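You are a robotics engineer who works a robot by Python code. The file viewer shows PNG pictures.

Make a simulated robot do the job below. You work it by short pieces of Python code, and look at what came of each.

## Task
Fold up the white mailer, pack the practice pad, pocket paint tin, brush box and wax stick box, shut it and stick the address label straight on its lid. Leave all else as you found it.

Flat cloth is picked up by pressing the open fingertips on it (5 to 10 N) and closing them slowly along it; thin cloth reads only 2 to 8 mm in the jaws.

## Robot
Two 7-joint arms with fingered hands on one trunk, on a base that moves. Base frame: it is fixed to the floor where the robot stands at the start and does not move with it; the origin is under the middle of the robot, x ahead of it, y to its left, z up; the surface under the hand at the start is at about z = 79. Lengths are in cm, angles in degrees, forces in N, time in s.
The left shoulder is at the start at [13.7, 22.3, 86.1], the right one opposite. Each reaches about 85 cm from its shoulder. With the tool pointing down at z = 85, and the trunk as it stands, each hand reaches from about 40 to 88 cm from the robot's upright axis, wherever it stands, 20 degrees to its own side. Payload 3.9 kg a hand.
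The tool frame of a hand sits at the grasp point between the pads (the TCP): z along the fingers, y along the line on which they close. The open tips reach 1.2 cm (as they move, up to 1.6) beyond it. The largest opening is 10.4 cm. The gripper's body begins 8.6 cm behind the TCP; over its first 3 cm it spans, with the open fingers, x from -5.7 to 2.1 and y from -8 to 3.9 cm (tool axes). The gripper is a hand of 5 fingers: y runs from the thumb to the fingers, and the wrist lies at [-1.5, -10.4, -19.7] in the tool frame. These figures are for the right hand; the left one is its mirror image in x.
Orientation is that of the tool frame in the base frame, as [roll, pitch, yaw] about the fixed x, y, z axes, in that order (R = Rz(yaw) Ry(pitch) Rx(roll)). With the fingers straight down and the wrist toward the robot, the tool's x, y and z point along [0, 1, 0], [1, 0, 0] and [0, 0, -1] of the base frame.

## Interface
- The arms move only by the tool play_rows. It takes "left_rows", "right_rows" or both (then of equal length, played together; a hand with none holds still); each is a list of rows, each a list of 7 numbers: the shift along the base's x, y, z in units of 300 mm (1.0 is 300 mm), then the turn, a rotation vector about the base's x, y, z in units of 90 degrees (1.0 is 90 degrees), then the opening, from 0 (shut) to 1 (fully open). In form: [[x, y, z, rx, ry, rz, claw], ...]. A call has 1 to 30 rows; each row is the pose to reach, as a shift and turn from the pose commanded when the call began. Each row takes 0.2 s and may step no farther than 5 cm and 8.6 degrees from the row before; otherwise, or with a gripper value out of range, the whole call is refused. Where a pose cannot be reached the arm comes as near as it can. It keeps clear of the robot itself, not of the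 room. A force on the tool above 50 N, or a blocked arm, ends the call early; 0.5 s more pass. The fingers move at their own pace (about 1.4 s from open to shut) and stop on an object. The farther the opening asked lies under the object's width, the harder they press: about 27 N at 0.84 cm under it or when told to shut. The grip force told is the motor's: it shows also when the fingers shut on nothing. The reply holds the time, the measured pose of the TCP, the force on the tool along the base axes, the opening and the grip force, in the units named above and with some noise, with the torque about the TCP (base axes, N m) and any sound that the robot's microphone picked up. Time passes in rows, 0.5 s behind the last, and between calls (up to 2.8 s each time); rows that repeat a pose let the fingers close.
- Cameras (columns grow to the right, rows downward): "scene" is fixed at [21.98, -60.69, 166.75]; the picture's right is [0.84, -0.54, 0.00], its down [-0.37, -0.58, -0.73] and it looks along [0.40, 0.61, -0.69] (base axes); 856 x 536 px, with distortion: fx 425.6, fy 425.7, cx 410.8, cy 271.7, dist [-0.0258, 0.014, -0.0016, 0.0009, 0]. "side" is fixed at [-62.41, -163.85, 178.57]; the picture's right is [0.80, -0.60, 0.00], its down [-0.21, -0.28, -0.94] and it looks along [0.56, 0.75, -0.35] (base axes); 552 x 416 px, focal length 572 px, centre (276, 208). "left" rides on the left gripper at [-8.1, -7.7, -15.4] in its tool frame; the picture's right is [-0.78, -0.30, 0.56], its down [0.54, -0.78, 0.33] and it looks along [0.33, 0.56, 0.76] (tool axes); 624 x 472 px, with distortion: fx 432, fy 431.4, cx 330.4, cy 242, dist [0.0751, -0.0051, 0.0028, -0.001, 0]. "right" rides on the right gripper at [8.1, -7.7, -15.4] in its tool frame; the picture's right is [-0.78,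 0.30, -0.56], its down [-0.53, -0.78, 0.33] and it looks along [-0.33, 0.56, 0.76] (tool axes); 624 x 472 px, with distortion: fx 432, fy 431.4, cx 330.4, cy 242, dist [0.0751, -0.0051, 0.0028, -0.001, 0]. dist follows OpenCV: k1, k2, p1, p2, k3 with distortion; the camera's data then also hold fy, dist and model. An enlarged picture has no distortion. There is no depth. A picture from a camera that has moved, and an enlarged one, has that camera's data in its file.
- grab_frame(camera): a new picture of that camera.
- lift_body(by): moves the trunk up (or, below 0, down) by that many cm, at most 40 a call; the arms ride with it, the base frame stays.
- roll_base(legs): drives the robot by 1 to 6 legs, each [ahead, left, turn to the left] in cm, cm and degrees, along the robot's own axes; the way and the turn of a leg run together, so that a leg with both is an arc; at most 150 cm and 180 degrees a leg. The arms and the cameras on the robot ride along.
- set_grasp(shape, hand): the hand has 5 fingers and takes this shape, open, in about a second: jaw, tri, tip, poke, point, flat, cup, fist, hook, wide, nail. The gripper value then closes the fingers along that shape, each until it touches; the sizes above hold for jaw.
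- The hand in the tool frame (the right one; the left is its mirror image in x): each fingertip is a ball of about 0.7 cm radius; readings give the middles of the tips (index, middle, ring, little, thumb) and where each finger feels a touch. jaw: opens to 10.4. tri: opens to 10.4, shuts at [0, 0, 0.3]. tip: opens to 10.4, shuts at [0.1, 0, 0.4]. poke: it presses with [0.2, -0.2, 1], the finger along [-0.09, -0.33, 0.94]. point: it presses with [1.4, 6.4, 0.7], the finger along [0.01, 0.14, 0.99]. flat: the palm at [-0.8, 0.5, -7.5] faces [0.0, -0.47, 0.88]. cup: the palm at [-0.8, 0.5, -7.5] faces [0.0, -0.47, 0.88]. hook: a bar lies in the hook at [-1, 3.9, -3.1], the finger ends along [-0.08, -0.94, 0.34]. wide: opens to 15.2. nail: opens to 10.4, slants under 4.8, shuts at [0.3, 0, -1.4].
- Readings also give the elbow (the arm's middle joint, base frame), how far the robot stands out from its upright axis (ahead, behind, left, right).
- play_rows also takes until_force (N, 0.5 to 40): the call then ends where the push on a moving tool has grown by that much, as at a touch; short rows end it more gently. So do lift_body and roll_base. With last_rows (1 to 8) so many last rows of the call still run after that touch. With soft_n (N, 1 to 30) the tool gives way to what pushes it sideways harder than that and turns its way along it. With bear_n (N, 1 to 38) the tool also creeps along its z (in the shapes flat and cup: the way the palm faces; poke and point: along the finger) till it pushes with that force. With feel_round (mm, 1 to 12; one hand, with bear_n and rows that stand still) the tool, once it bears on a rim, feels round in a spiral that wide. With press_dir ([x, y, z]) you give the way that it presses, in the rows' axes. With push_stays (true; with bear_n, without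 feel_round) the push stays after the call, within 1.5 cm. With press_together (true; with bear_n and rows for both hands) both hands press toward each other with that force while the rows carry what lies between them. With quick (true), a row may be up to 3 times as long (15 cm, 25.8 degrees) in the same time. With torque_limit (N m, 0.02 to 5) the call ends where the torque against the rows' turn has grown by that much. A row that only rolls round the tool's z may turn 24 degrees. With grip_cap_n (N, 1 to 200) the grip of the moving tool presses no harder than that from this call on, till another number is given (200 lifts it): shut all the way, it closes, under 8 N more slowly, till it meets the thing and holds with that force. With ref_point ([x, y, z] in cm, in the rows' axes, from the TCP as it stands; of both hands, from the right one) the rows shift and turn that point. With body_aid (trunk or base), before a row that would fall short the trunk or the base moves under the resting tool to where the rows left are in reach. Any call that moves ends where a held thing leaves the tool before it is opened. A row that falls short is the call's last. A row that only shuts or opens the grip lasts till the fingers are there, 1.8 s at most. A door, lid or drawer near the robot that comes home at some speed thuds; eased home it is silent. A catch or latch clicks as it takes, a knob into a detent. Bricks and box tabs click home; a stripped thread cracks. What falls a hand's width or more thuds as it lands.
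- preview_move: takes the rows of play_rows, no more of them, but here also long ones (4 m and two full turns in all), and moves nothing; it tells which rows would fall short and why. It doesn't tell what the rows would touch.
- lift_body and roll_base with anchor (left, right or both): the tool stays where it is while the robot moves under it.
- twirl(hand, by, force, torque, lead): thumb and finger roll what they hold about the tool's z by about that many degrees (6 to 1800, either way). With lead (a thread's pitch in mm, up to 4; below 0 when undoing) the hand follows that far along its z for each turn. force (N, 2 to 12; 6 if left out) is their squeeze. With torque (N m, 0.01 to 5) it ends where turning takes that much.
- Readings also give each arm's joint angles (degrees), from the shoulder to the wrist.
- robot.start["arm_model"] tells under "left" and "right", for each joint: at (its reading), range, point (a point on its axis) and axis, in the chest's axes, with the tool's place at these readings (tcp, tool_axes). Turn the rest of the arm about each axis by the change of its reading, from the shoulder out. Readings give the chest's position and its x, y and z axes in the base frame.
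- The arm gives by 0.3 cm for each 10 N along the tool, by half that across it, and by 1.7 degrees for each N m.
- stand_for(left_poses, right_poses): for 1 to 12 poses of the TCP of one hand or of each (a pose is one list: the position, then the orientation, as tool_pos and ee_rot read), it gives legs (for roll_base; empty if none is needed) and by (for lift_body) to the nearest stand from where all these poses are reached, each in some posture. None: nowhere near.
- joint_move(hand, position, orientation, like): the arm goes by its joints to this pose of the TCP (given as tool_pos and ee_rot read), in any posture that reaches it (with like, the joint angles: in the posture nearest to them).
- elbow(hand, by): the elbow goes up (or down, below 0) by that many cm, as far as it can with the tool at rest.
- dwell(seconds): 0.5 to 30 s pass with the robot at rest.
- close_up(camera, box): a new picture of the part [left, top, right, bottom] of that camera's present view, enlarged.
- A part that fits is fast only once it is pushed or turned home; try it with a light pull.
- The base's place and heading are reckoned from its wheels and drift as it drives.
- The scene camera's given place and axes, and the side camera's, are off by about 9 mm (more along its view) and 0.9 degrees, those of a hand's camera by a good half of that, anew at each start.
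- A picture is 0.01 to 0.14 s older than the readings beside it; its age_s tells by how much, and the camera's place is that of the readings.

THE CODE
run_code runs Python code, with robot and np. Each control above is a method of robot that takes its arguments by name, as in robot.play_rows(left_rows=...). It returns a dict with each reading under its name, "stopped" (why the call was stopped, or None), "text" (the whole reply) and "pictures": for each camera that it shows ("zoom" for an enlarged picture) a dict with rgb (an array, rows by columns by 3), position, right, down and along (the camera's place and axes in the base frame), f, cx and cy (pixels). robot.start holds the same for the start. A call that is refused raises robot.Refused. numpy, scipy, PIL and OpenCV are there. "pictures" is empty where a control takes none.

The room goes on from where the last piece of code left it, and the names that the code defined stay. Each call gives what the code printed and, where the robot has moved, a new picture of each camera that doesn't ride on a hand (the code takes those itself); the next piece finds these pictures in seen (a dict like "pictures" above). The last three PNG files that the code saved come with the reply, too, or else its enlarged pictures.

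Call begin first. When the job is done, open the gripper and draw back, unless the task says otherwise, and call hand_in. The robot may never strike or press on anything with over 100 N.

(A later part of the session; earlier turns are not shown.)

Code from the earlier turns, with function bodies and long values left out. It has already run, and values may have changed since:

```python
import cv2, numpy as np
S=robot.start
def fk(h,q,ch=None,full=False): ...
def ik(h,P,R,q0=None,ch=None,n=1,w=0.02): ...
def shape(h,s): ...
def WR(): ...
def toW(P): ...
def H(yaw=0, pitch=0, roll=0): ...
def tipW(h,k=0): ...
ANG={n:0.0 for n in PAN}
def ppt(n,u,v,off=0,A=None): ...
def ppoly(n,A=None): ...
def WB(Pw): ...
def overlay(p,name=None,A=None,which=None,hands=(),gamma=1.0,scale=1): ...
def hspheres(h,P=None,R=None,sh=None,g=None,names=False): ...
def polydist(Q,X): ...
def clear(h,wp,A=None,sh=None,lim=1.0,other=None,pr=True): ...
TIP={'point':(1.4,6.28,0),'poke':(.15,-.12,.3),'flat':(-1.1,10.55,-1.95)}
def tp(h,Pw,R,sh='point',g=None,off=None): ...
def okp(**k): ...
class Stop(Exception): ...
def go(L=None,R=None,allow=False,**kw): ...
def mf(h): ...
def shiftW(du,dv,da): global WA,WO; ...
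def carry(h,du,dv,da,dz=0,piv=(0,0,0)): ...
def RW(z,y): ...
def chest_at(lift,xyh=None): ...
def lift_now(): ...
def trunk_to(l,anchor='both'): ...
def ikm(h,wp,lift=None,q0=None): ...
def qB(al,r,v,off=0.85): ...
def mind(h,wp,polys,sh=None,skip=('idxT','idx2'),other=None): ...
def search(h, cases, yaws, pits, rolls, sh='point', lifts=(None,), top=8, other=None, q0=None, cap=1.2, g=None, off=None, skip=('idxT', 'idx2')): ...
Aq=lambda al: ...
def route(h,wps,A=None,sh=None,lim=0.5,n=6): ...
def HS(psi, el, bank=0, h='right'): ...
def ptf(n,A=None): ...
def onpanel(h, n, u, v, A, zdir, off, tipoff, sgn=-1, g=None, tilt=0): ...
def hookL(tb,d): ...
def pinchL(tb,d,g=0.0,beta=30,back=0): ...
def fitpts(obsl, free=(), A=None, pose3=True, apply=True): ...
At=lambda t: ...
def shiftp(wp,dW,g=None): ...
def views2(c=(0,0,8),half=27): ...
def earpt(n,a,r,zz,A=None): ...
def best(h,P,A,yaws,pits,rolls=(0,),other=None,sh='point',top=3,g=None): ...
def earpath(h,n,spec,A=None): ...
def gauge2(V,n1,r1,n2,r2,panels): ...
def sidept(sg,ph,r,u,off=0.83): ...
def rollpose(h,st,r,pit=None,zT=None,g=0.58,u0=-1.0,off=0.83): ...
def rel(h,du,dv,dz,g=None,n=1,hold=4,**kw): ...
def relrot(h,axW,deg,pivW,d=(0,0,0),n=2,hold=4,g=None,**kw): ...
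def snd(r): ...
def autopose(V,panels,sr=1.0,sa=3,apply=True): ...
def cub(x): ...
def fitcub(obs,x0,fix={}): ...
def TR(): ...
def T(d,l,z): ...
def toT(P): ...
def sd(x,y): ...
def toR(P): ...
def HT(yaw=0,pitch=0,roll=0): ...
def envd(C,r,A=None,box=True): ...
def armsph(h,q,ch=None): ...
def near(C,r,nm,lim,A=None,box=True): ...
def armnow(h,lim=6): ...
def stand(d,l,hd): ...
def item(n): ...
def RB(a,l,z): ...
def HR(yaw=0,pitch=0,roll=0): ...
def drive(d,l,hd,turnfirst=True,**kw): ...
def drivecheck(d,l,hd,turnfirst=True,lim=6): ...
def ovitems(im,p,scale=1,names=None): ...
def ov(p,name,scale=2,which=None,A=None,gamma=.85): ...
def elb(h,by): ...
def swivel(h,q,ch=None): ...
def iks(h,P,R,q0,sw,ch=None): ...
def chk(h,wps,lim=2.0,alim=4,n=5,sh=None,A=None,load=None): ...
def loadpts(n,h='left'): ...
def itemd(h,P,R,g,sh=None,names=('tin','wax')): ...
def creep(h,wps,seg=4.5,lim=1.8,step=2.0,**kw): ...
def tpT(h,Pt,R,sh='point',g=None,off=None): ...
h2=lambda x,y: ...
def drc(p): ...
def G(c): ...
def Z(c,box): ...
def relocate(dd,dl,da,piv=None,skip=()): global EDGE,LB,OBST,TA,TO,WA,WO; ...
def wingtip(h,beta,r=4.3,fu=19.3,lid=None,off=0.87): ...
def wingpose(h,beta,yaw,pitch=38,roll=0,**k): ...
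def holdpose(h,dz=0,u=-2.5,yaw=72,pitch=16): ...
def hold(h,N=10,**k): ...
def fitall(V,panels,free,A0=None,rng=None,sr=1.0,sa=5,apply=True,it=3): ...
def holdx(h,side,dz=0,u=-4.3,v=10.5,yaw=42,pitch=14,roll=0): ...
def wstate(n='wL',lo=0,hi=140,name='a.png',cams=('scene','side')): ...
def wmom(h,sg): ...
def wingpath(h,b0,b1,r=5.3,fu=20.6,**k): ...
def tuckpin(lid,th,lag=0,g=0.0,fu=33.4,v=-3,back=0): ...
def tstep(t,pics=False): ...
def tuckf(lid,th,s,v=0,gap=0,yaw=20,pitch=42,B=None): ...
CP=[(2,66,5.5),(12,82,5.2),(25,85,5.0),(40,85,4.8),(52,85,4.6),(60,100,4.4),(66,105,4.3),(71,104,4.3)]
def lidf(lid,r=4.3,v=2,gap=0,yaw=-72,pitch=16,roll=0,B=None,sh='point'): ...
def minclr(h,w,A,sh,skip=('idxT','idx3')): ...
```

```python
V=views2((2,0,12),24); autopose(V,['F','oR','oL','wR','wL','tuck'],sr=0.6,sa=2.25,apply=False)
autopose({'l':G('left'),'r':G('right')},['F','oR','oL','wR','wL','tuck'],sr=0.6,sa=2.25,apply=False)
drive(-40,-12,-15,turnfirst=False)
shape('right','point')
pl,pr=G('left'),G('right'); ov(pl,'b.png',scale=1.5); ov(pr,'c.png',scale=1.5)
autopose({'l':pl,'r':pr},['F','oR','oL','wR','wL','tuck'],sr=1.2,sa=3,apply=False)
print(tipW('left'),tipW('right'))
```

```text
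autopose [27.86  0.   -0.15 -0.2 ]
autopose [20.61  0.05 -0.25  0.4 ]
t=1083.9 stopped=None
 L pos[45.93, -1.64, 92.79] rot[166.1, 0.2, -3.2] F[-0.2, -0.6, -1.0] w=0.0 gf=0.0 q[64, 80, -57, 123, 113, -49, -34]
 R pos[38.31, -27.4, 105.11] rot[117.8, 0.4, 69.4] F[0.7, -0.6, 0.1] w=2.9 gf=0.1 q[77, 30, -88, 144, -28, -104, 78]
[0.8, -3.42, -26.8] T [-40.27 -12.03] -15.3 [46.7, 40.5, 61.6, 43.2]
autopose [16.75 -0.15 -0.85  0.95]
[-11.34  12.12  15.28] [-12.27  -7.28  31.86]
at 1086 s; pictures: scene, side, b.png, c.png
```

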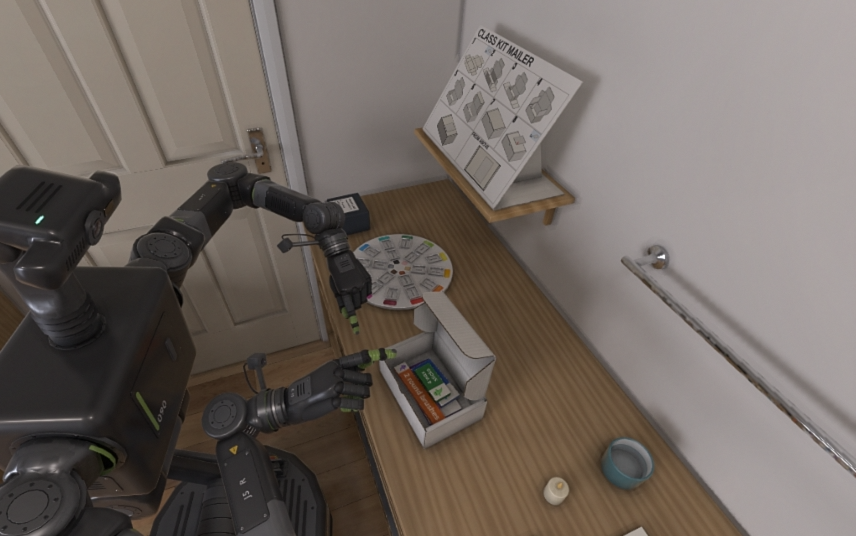

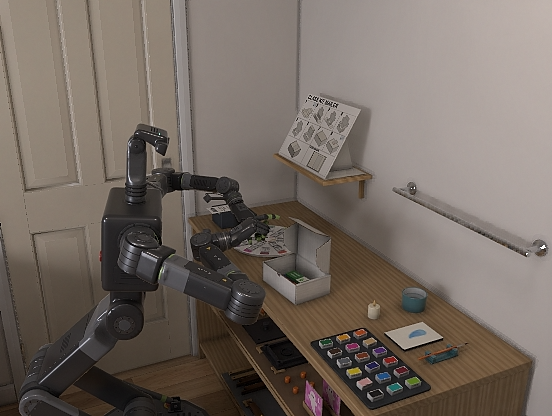

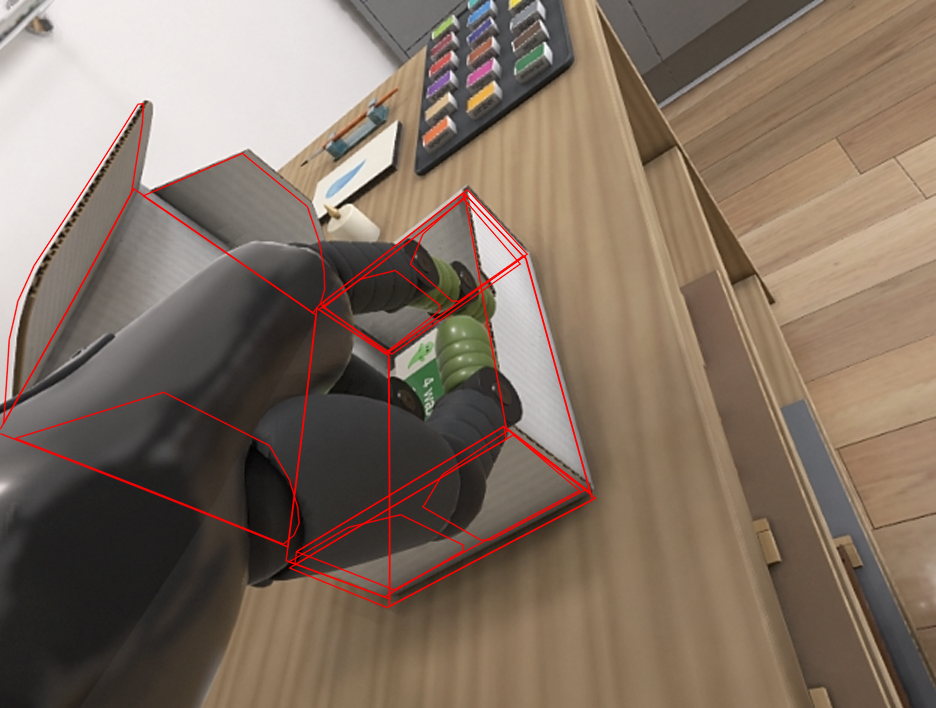

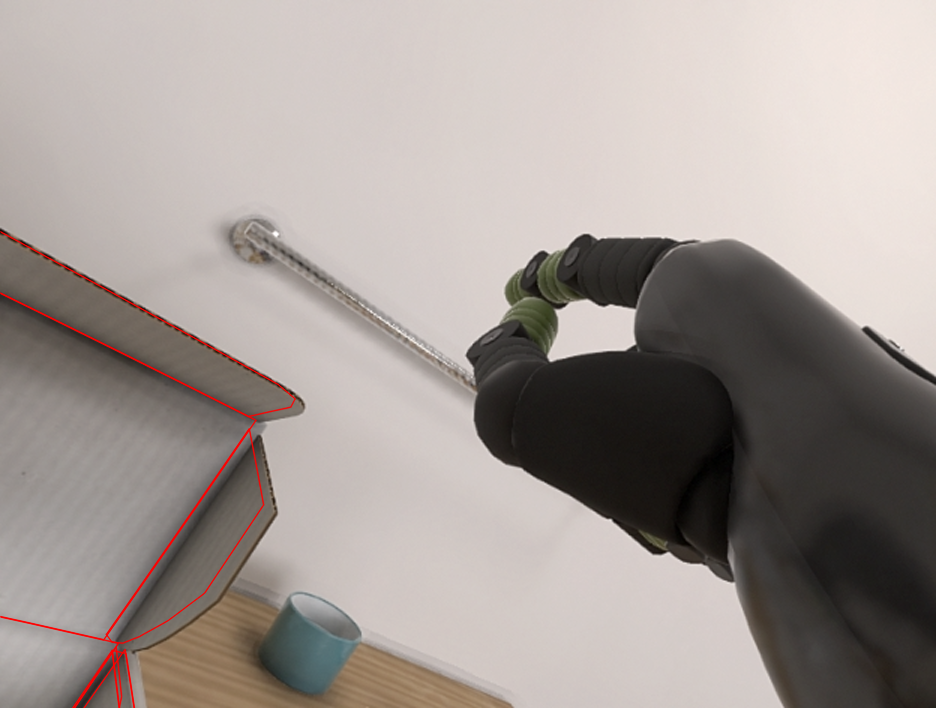

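```python
Vold={'l0':pl,'r0':pr}
wl=[tp('left',(-6,20,17),H(-80,16))]
wr=[shiftp(tuckf(2,66,5.5,gap=4),(-8,0,1)),tuckf(2,66,5.5,gap=3)]
chk('left',wl); chk('right',wr)
go(L=wl,show=False); go(R=wr,hold=1)
pl,pr=G('left'),G('right')
autopose({'l':pl,'r':pr,**Vold},['F','oR','oL','wR','wL','tuck'],sr=1.2,sa=3,apply=False)
autopose({'l':pl,'r':pr},['F','oR','oL','wR','wL','tuck'],sr=1.2,sa=3,apply=False)
ov(pl,'b.png',scale=1.5); ov(pr,'c.png',scale=1.5)
```

```text
0 [-12, 86, 21, 115, 122, -52, -45] err 0.0 {}
0 [84, 38, -74, 123, 24, -47, 62] err 0.0 {}
1 [84, 30, -77, 106, 24, -38, 58] err 0.0 {'tuck/mid': 1.8}
t=1090.1 stopped=None
 L pos[51.02, 5.74, 94.33] rot[164.4, 0.0, 5.4] F[-0.3, -0.8, 0.3] w=0.0 gf=0.1 q[61, 92, -55, 116, 127, -48, -48]
 R pos[54.61, -23.67, 102.01] rot[137.9, 0.1, 105.3] F[0.1, -1.1, 0.4] w=0.0 gf=0.0 q[90, 32, -85, 107, 21, -36, 68]
 right joints allow a turn about the tool's z of: [140.0, -200.0]
autopose [35.79 -0.15 -0.55  0.  ]
autopose [20.5  -0.15 -0.55  0.2 ]
at 1090 s; pictures: scene, side, b.png, c.png
```

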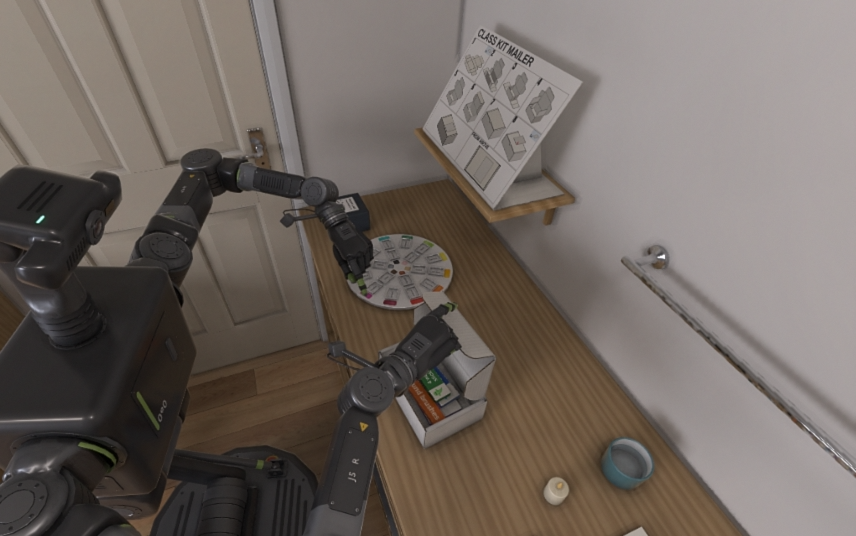

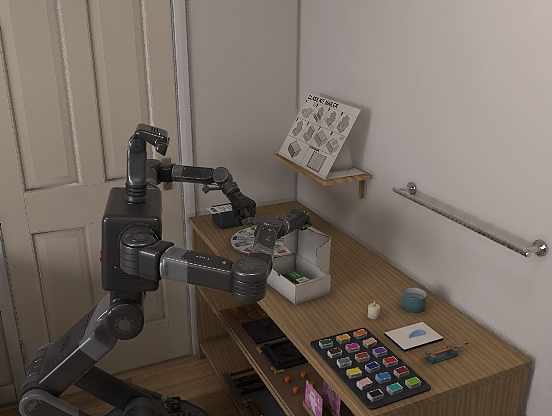

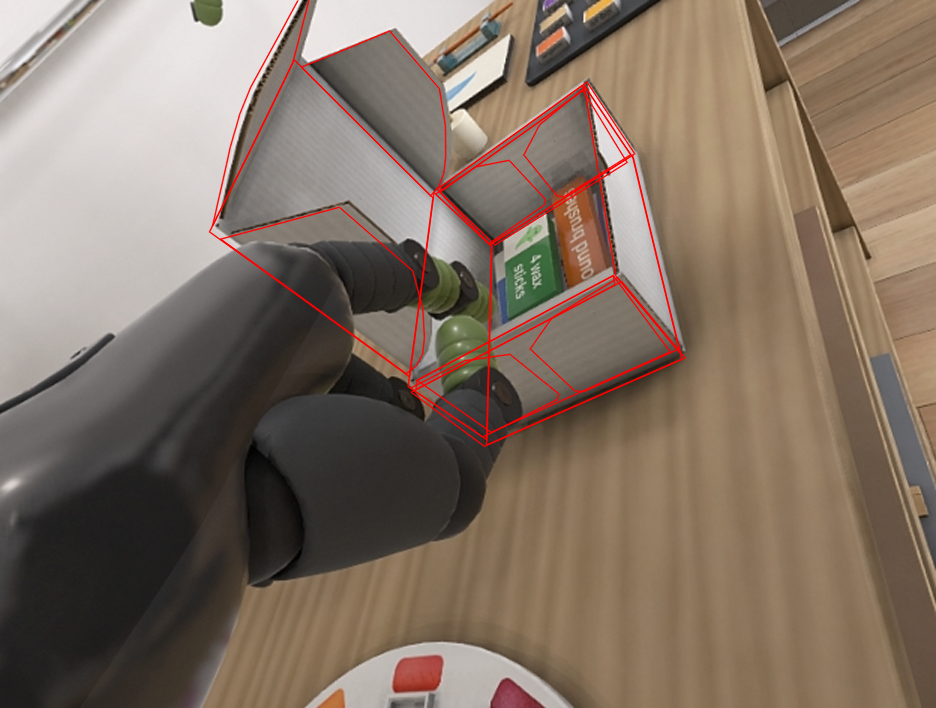

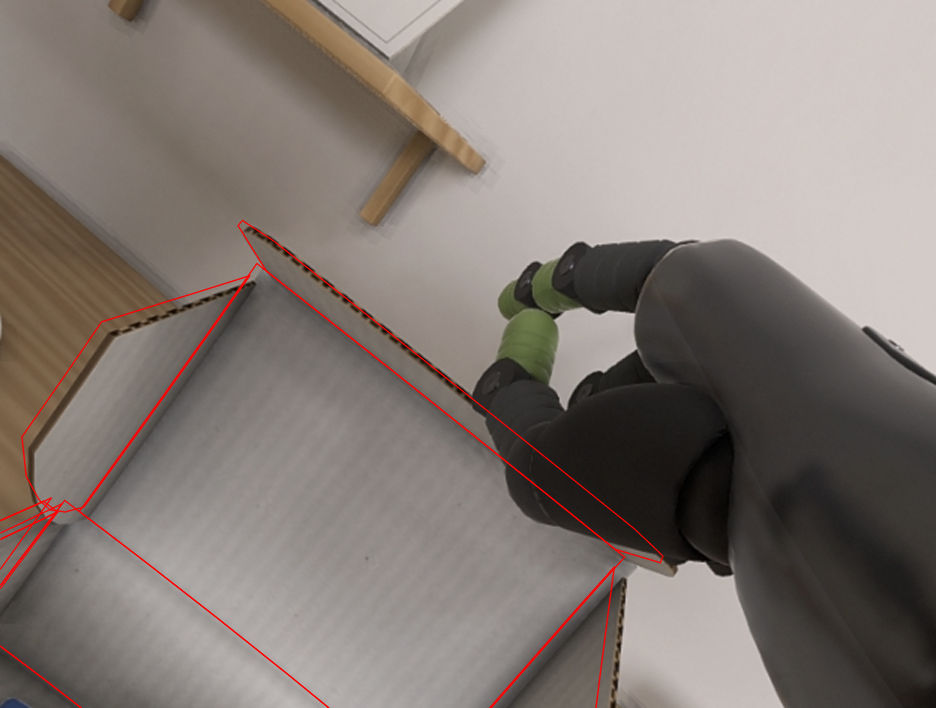

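```python
dW=WR()@np.array([-0.15,-0.42,0])@TR(); relocate(dW[0],dW[1],0); shiftW(0,-0.13,0)
def cstep(lid,th,s,meas=True,**k):
    r=go(R=[tuckf(lid,th,s,**k)],step=0.6,astep=4,hold=3,show=False,until_force=12)
    t=r.get('right_touch'); print((lid,th,s),'R',mf('right').round(2),'L',mf('left').round(1),tipW('right').round(2),t,r['stopped'])
    ANG['lid'],ANG['tuck']=float(lid),float(th)
    if r['stopped']: raise Stop(r['stopped'])
def cmeas(dl=8,dt=12,pose=False):
    V=views2((0,0,12),22); V['r']=G('right'); V['l']=G('left')
    if pose: autopose({k:V[k] for k in('scene','side','l')},['F','oR','oL'],sr=0.8,sa=3,apply=False)
    gauge2(V,'lid',(ANG['lid']-dl,ANG['lid']+dl+.1),'tuck',(ANG['tuck']-dt,ANG['tuck']+dt+.1),['wL','wR','tuck'])
    wh=['F','B','lid','tuck','wL','wR','oL','oR']
    overlay(V['scene'],'a.png',which=wh); ov(V['l'],'b.png',scale=1.5,which=wh); ov(V['r'],'c.png',scale=1.5,which=wh); return V
cstep(2,66,5.4,gap=0.5); cstep(4,72,5.35); cstep(12,82,5.2); cstep(25,85,5.0)
V=cmeas(pose=True)
```

```text
(2, 66, 5.4) R [0.04 0.05 0.04] L [-0.1  0.1 -0.1] [ 3.54 -0.03 24.69] None None
(4, 72, 5.35) R [0.31 0.05 0.79] L [-0.2  0.1  0.1] [ 2.42 -0.1  23.76] [[1.38, 5.78, 0.3], None, None, None, None] None
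(12, 82, 5.2) R [-0.19 -1.16  1.59] L [-0.1 -0.1 -0.2] [-0.11 -0.03 21.98] [[1.34, 5.81, 0.34], None, None, None, None] None
(25, 85, 5.0) R [-0.15 -0.07  2.19] L [-0.2  0.3 -0.1] [-2.89  0.05 19.56] [[1.32, 6.15, 0.53], None, None, None, None] None
autopose [37.34  0.1  -0.   -0.4 ]
lid 25.0 tuck 83.0 [ 7.72 10.11 12.76 11.28]
at 1098 s; pictures: scene, side, a.png, b.png, c.png
```

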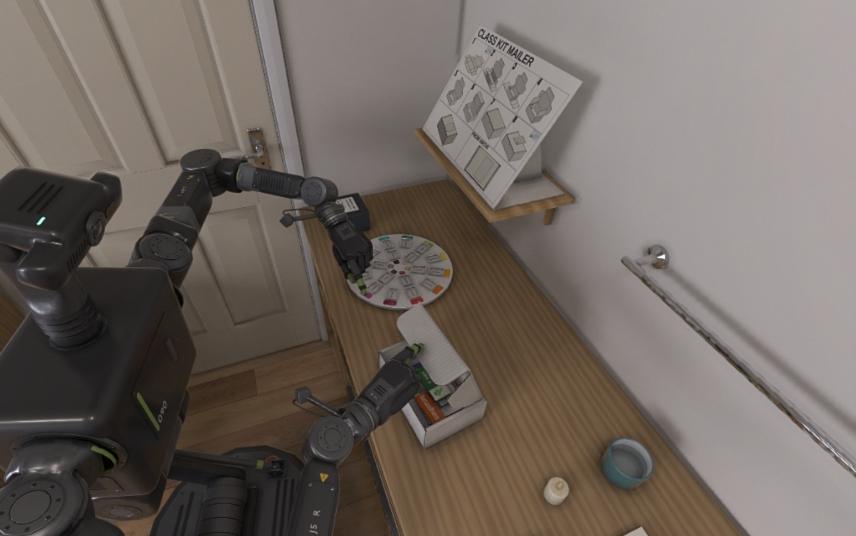

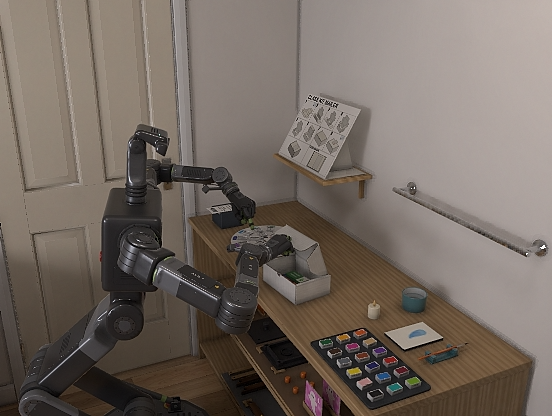

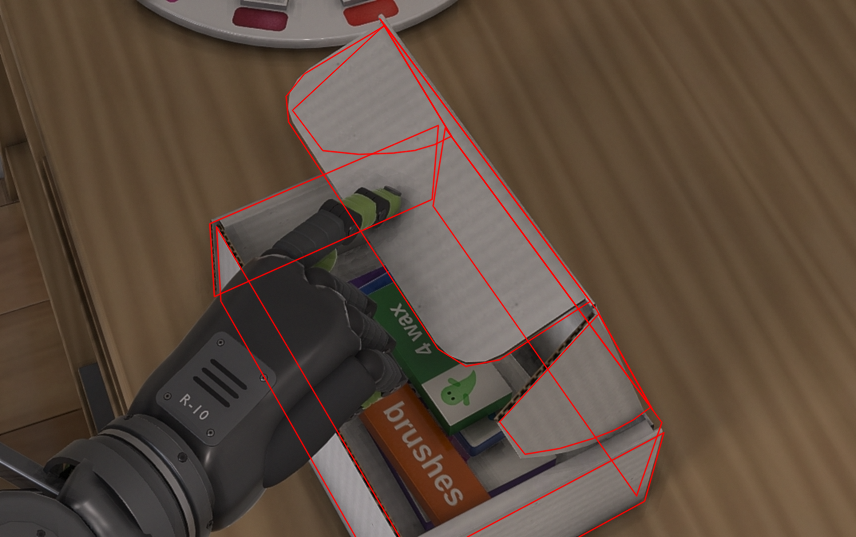

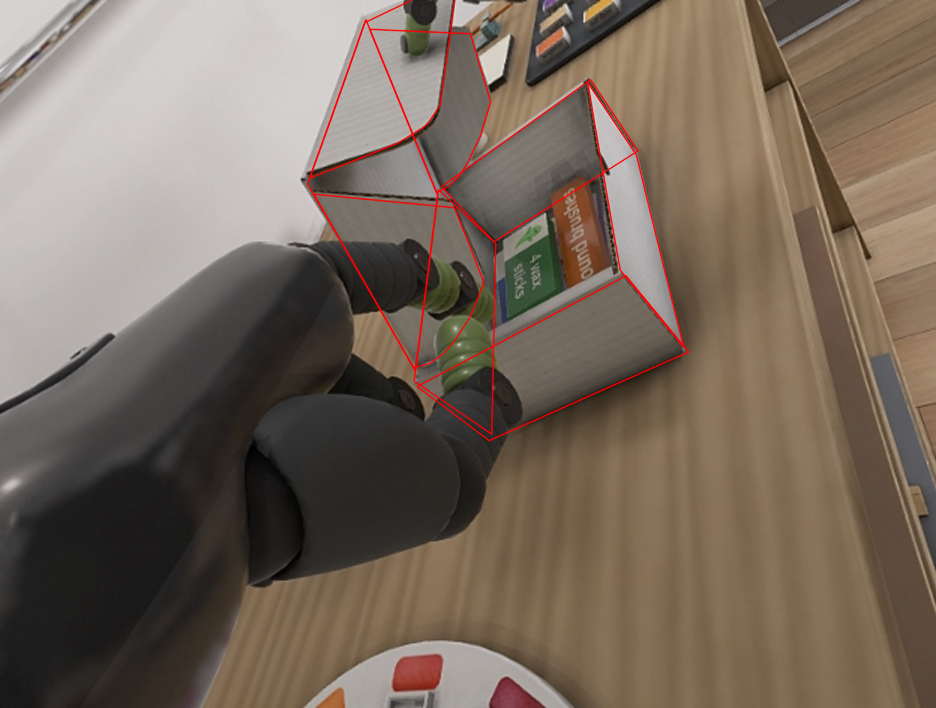

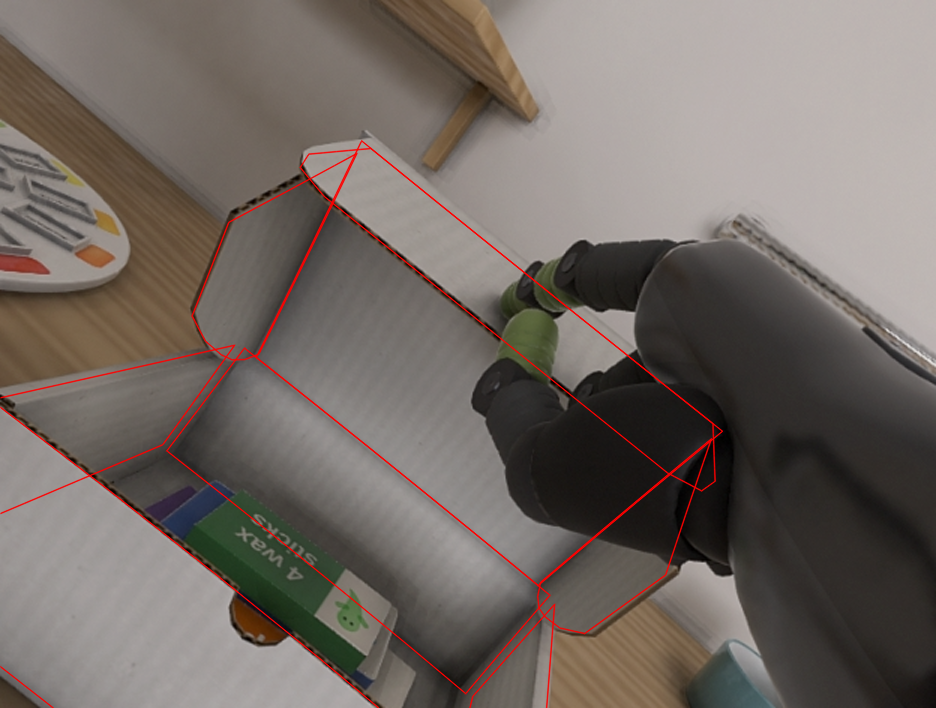

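```python
cstep(32,85,4.9); cstep(38,85,4.83); cstep(44,85,4.75)
V=cmeas(pose=True)
```

```text
(32, 85, 4.9) R [0.08 0.06 2.44] L [-0.1  0.1  0. ] [-4.13 -0.12 18.23] [[1.34, 5.99, 0.51], None, None, None, None] None
(38, 85, 4.83) R [ 0.14 -0.31  2.16] L [-0.  -0.1  0.1] [-5.28  0.02 17.15] [[1.25, 6.22, 0.65], None, None, None, None] None
(44, 85, 4.75) R [-0.67 -0.47  2.28] L [0.1 0.5 0.2] [-5.99  0.18 15.68] [[1.32, 6.21, 0.43], None, None, None, None] None
autopose [35.61  0.1   0.05 -0.4 ]
lid 42.0 tuck 84.0 [ 5.99  7.8  13.43  9.06]
at 1103 s; pictures: scene, side, a.png, b.png, c.png
```

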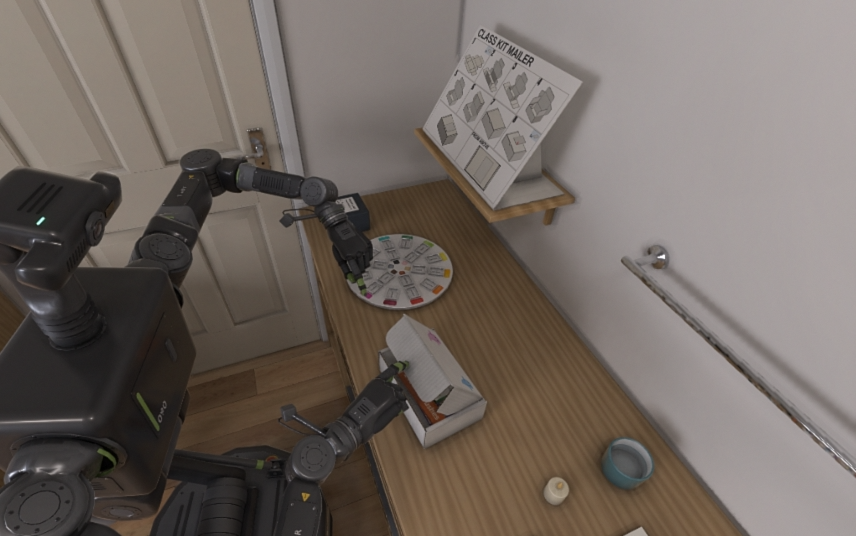

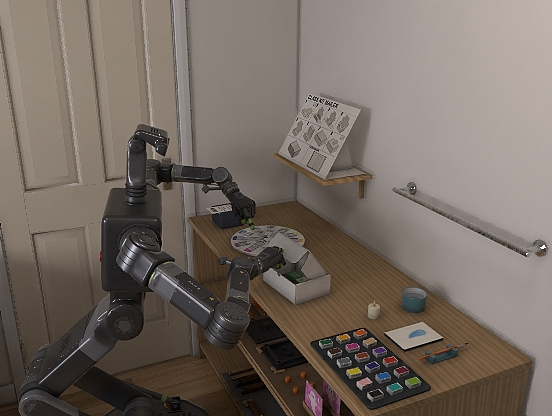

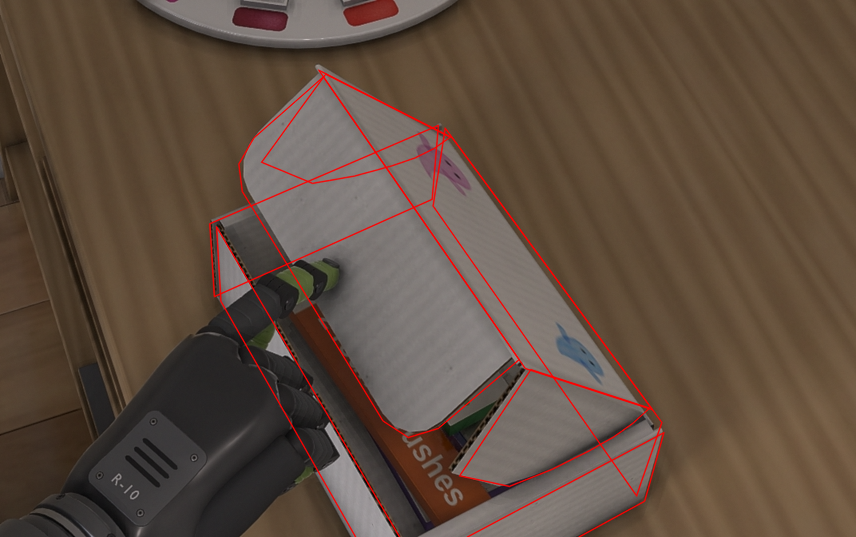

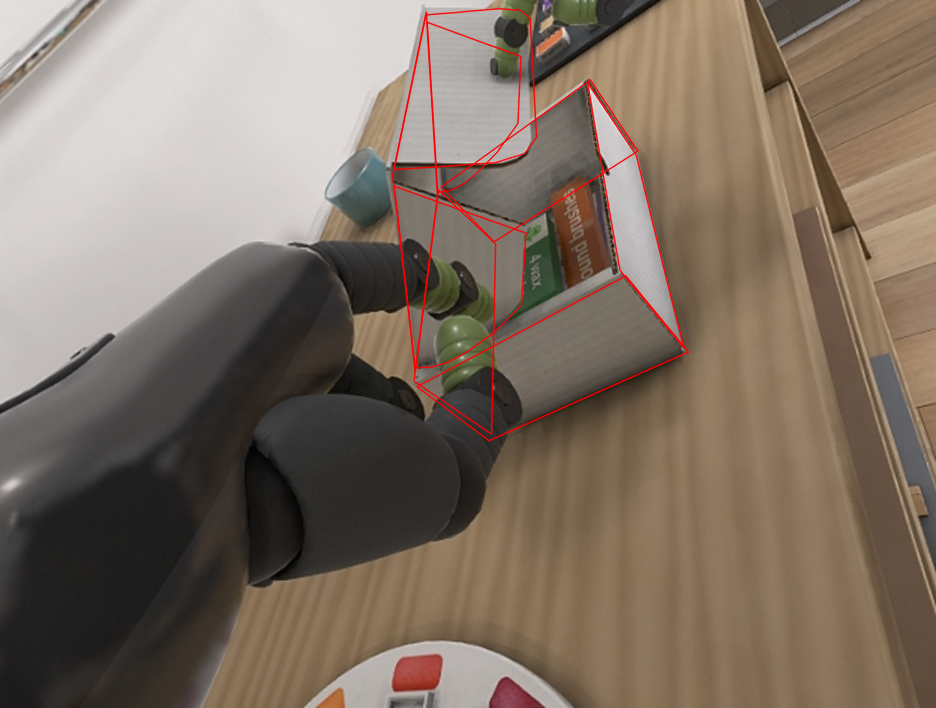

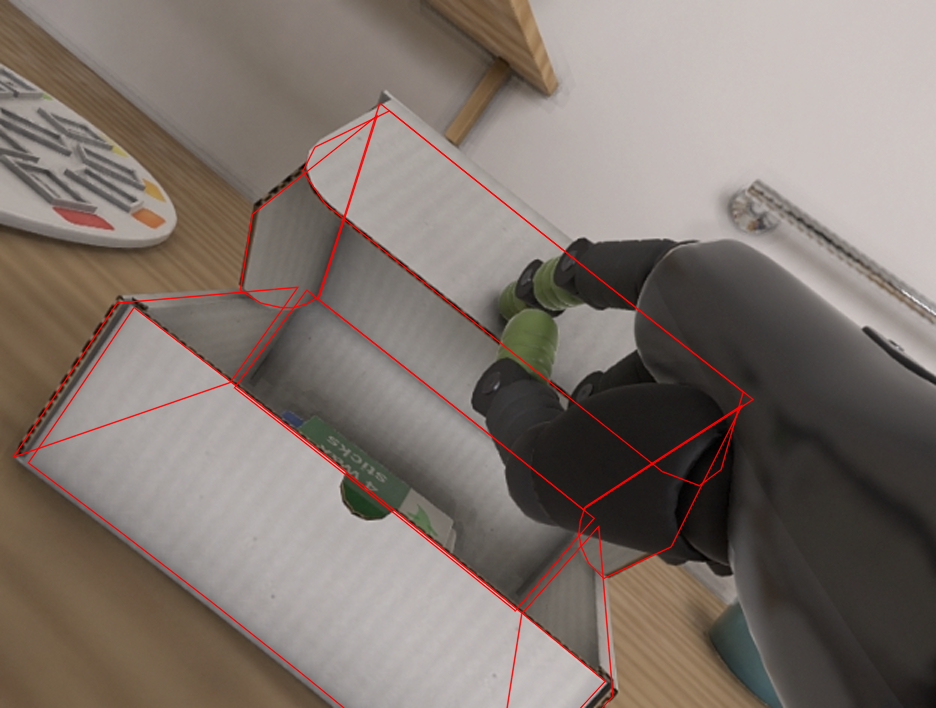

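```python
cstep(49,85,4.7); cstep(54,86,4.6)
LK=dict(yaw=-90,pitch=8,roll=-15,v=1.5)
V=cmeas(pose=True)
wl=[tp('left',(3,17,19),H(-85,12,-8)),lidf(ANG['lid'],gap=6,**LK),lidf(ANG['lid'],gap=2,**LK)]
chk('left',wl); print(okp(L=wl))
```

```text
(49, 85, 4.7) R [-1.12  0.5   1.89] L [ 0.2  0.2 -0.1] [-6.57 -0.18 14.59] [[1.1, 6.55, 0.55], None, None, None, None] None
(54, 86, 4.6) R [-0.83 -0.27  2.3 ] L [-0.1 -0.1  0.2] [-7.01  0.2  13.34] [[1.13, 6.84, 0.52], None, None, None, None] None
autopose [34.    0.1   0.05 -0.4 ]
lid 49.0 tuck 88.0 [ 6.98  8.66 10.22  5.64]
0 [105, 68, -97, 84, 136, -65, -53] err 0.0 {}
1 [96, 31, -91, 41, 136, -76, -57] err 0.0 {'shelf/for': 3.1}
2 [93, 37, -90, 55, 134, -69, -53] err 0.0 {'shelf/for': 3.6}
True
at 1106 s; pictures: scene, side, a.png, b.png, c.png
```

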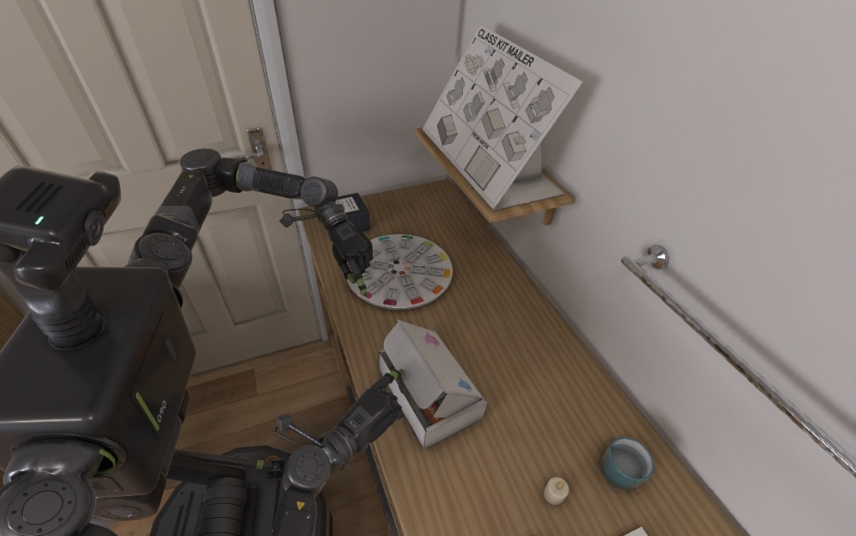

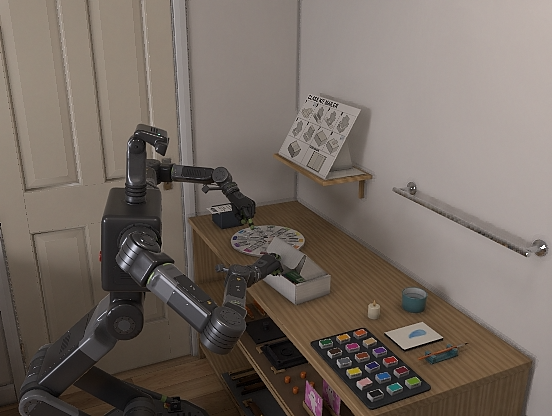

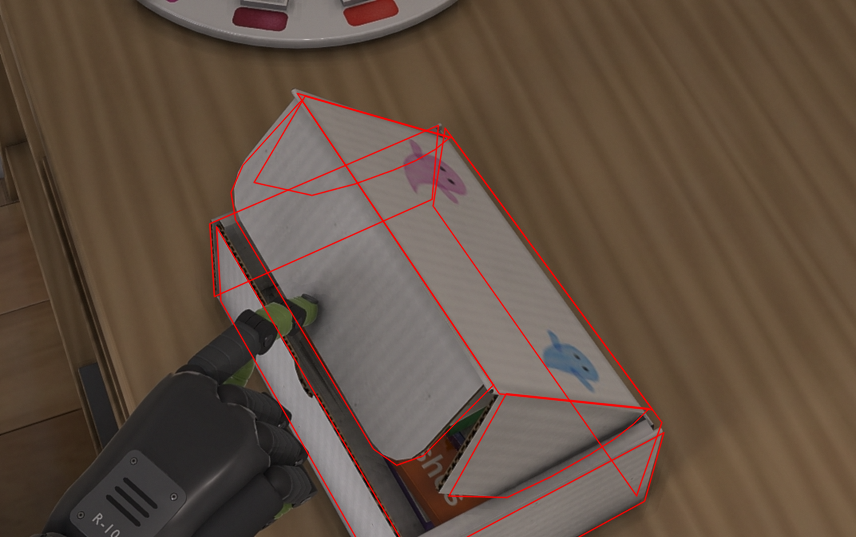

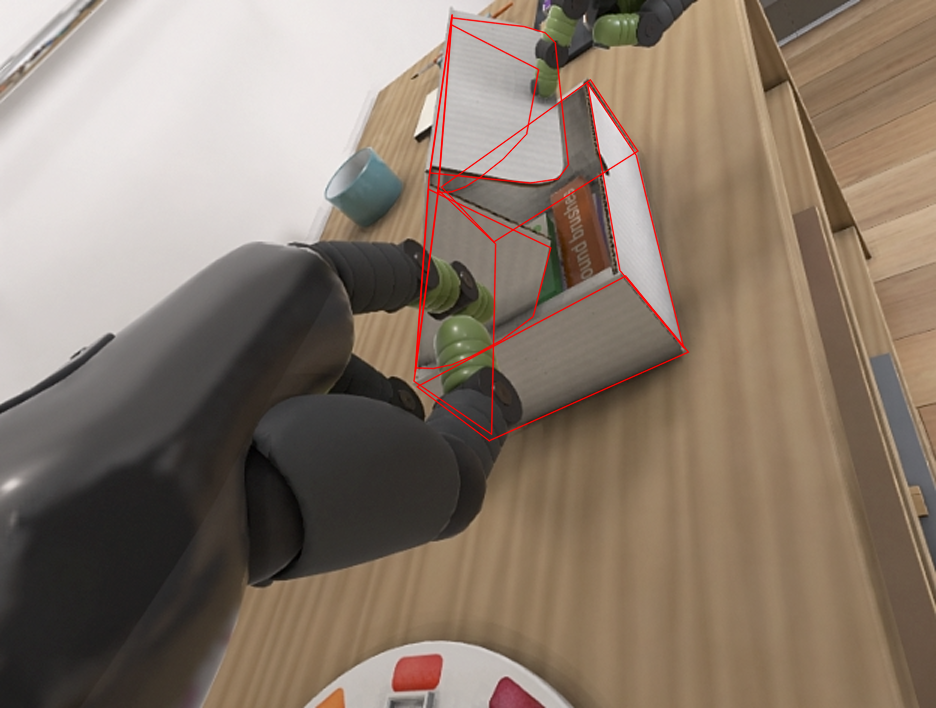

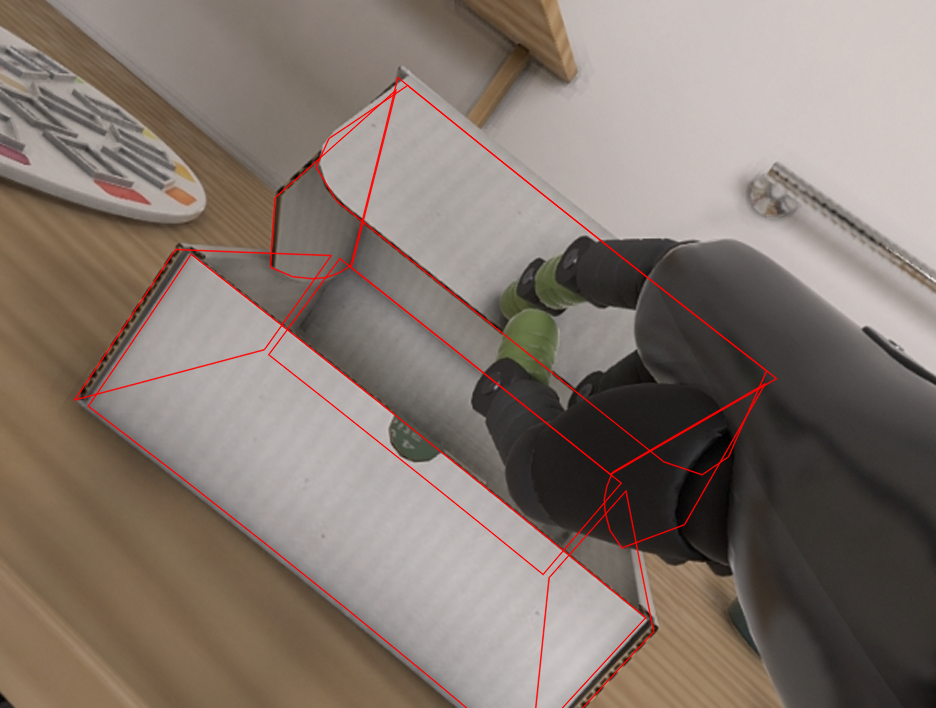

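```python
w2=lidf(ANG['lid'],gap=2.5,**LK)
wl=[tp('left',(3,19,16),H(-85,12,-8)),shiftp(w2,(0,12,0)),w2]
chk('left',wl)
creep('left',wl,seg=7,lim=1.8)
r=go(L=[lidf(ANG['lid'],gap=-0.8,**LK)],step=0.25,show=False,until_force=1.5)
rel('left',0,0,0,n=1,hold=3)
print(r['stopped'],tipW('left'),mf('left'),mf('right'),S['left_touch'])
def onp(h,n):
    Rp,t=ptf(n); return (Rp.T@(tipW(h)-t)-[0,0,.12]).round(2)
print(onp('left','lid'),onp('right','tuck'))
V=cmeas(pose=True)
```

```text
0 [98, 70, -92, 84, 135, -65, -57] err 0.0 {}
1 [93, 50, -90, 59, 136, -76, -60] err 0.0 {}
2 [93, 36, -91, 53, 134, -70, -53] err 0.0 {}
[11.8  7.3 14.9] elbow [-16.  38.  28.] [ 63  80 -53 101 124 -61 -47] [] [0.8, 0.0, 0.8]
[16.4  6.9 14.4] elbow [-10.  34.  27.] [ 70  68 -55  85 121 -72 -49] [] [0.2, 0.6, -0.4]
[18.7  4.6 13.1] elbow [-6. 30. 26.] [ 74  58 -57  74 118 -79 -50] [] [-0.5, 0.7, 0.4]
[21.3  2.2 11.7] elbow [-3. 25. 25.] [ 77  48 -59  59 116 -85 -54] [] [-0.1, 0.2, -0.8]
[22.1 -3.8 11.5] elbow [-1. 22. 25.] [ 79  42 -62  59 115 -81 -50] [] [-0.8, 0.2, 0.5]
[22.4 -9.9 11.7] elbow [ 0. 18. 25.] [ 81  35 -62  56 112 -79 -46] [] [-0.7, -0.3, -0.6]
t=1116.9 stopped=stopped in row 13 (left hand): the force on the tool changed by as much as was asked; the commanded pose now lies on the row's line, as far along as the tool got
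 L pos[61.04, -13.97, 88.61] rot[171.9, 15.0, -4.6] F[0.8, 0.3, 0.2] w=9.58 gf=0.1 q[77, 37, -62, 62, 111, -76, -44]
 R pos[43.16, -23.25, 88.18] rot[137.9, 0.0, 105.6] F[-1.9, -1.2, 0.5] w=9.6 gf=0.0 q[62, 43, -83, 125, -11, -39, 76]
 left_touch: [[-1.81, 6.68, 0.48], -, -, -, -] | right_touch: [[1.07, 6.85, 0.52], -, -, -, -] | left joints allow a turn about the tool's z of: [40.0, -180.0] | stopped in row 13 (left hand): the force on the tool changed by as much as was asked; the commanded pose now lies on the row's line, as far along as the tool got
stopped in row 13 (left hand): the force on the tool changed by as much as was asked; the commanded pose now lies on the row's line, as far along as the tool got [ 5.05  1.54 10.9 ] [ 1.02 -0.05  0.61] [-1.26  0.07  0.54] [[-1.77, 6.69, 0.48], None, None, None, None]
[18.58  1.54 -0.82] [34.14 -0.07 -0.55]
autopose [27.05  0.2   0.05 -1.1 ]
lid 48.0 tuck 85.0 [ 6.83 11.06  8.17  2.7 ]
at 1118 s; pictures: scene, side, a.png, b.png, c.png
```

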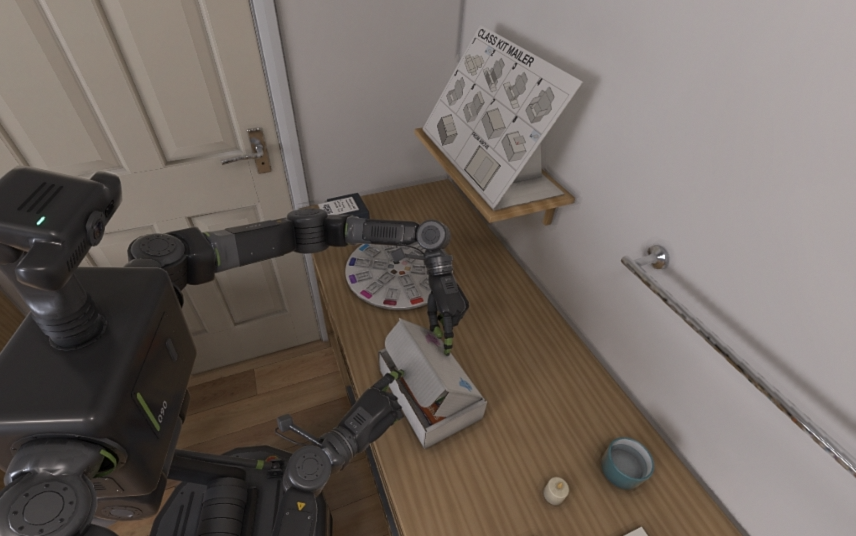

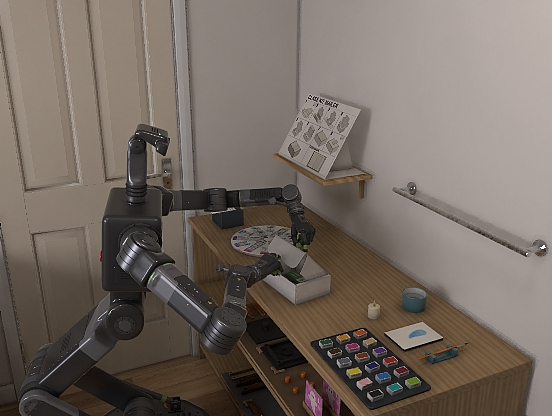

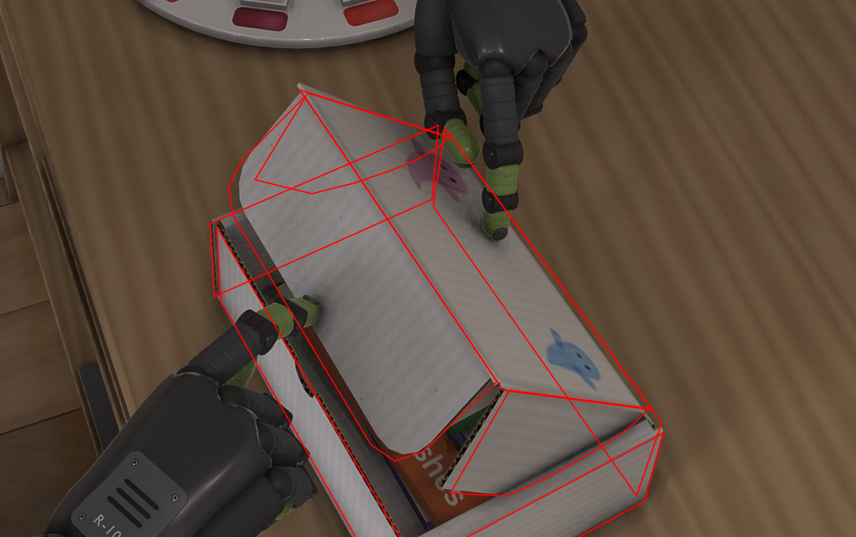

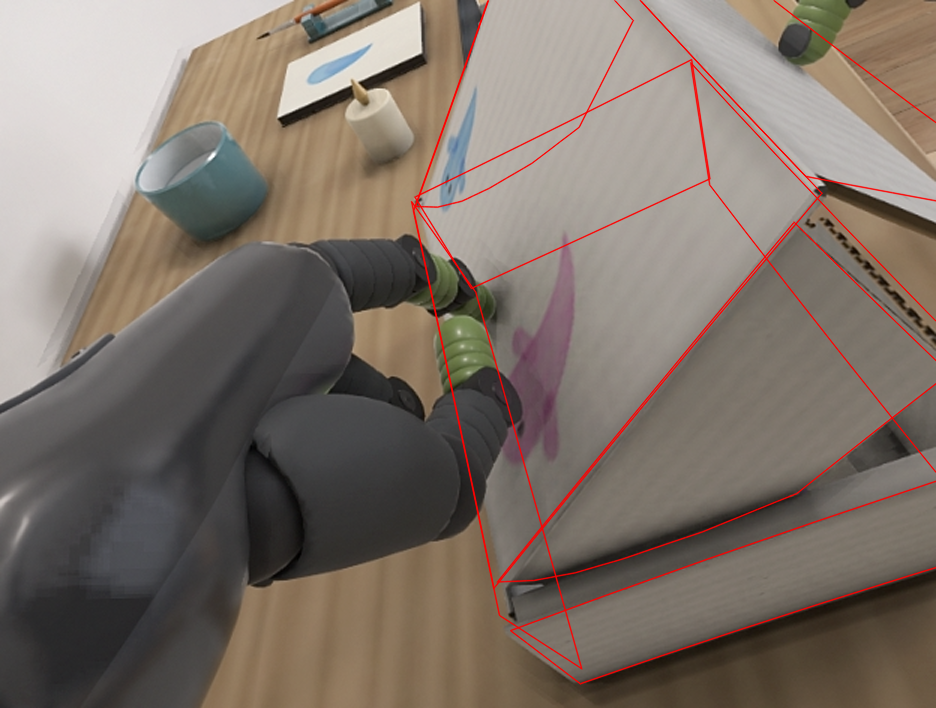

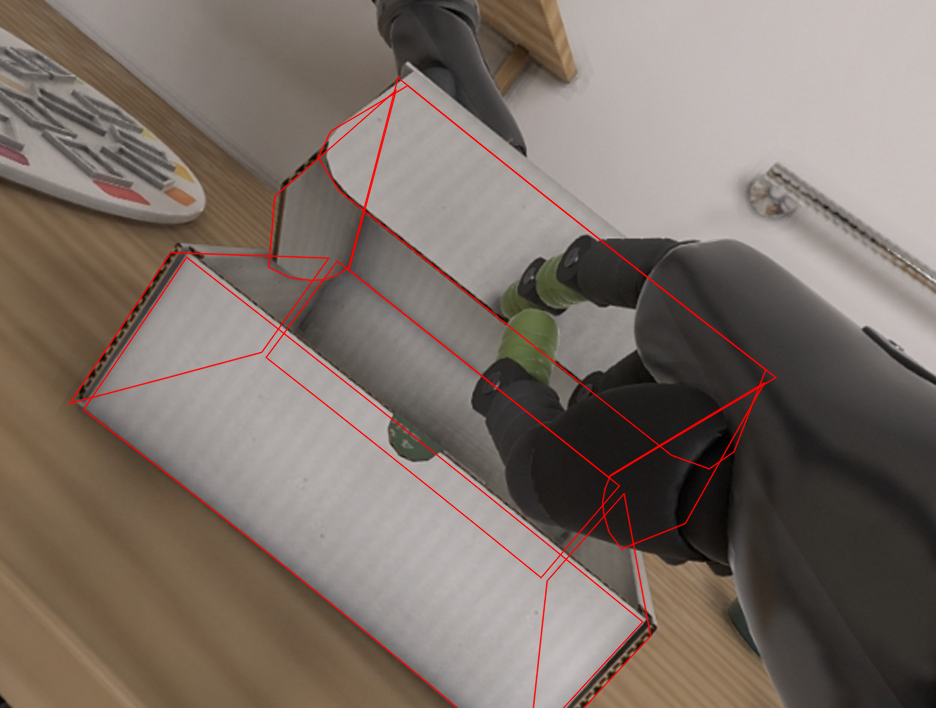

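```python
def bstep(ll,lid,th,s,**k):
    r=go(L=[lidf(ll,**LK)],R=[tuckf(lid,th,s,**k)],step=0.3,astep=4,hold=3,show=False,until_force=15)
    print((ll,lid,th,s),'R',mf('right').round(1),'L',mf('left').round(1),tipW('left').round(2),tipW('right').round(2),S['left_touch'][0] if S.get('left_touch') else None,S['right_touch'][0] if S.get('right_touch') else None,r['stopped'])
    ANG['lid'],ANG['tuck']=float(lid),float(th)
    if r['stopped']: raise Stop(r['stopped'])
def cmeas(dl=8,dt=12,pose=False):
    V=views2((0,0,9),20); V['r']=G('right'); V['l']=G('left')
    if pose: autopose({k:V[k] for k in('scene','side','r')},['F','oR'],sr=0.8,sa=3,apply=False)
    gauge2({k:V[k] for k in('scene','side','r')},'lid',(ANG['lid']-dl,ANG['lid']+dl+.1),'tuck',(ANG['tuck']-dt,ANG['tuck']+dt+.1),['wR','tuck'])
    wh=['F','B','lid','tuck','wL','wR','oL','oR']
    overlay(V['scene'],'a.png',which=wh); overlay(V['side'],'b.png',which=wh,scale=1.5,gamma=.8); ov(V['r'],'c.png',scale=1.5,which=wh); return V
bstep(54,54,86,4.6); bstep(58,55,88,4.5)
V=cmeas(pose=True); print(onp('left','lid'),onp('right','tuck'))
```

```text
(54, 54, 86, 4.6) R [-1.8  0.2  0.8] L [3.8 0.6 2.2] [ 4.88  1.52 10.82] [-6.99 -0.29 13.5 ] [-1.81, 6.81, 0.5] [1.11, 6.82, 0.48] None
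(58, 55, 88, 4.5) R [-1.6 -0.4  0.5] L [4.2 0.5 2.6] [ 4.54  1.65 10.68] [-7.12  0.02 13.15] [-1.86, 6.72, 0.57] [1.03, 6.93, 0.51] None
autopose [39.28 -0.    0.2  -0.2 ]
lid 53.0 tuck 81.0 [10.46  6.11  7.01]
[18.76  1.65 -0.62] [33.38  0.02 -0.18]
at 1121 s; pictures: scene, side, a.png, b.png, c.png
```

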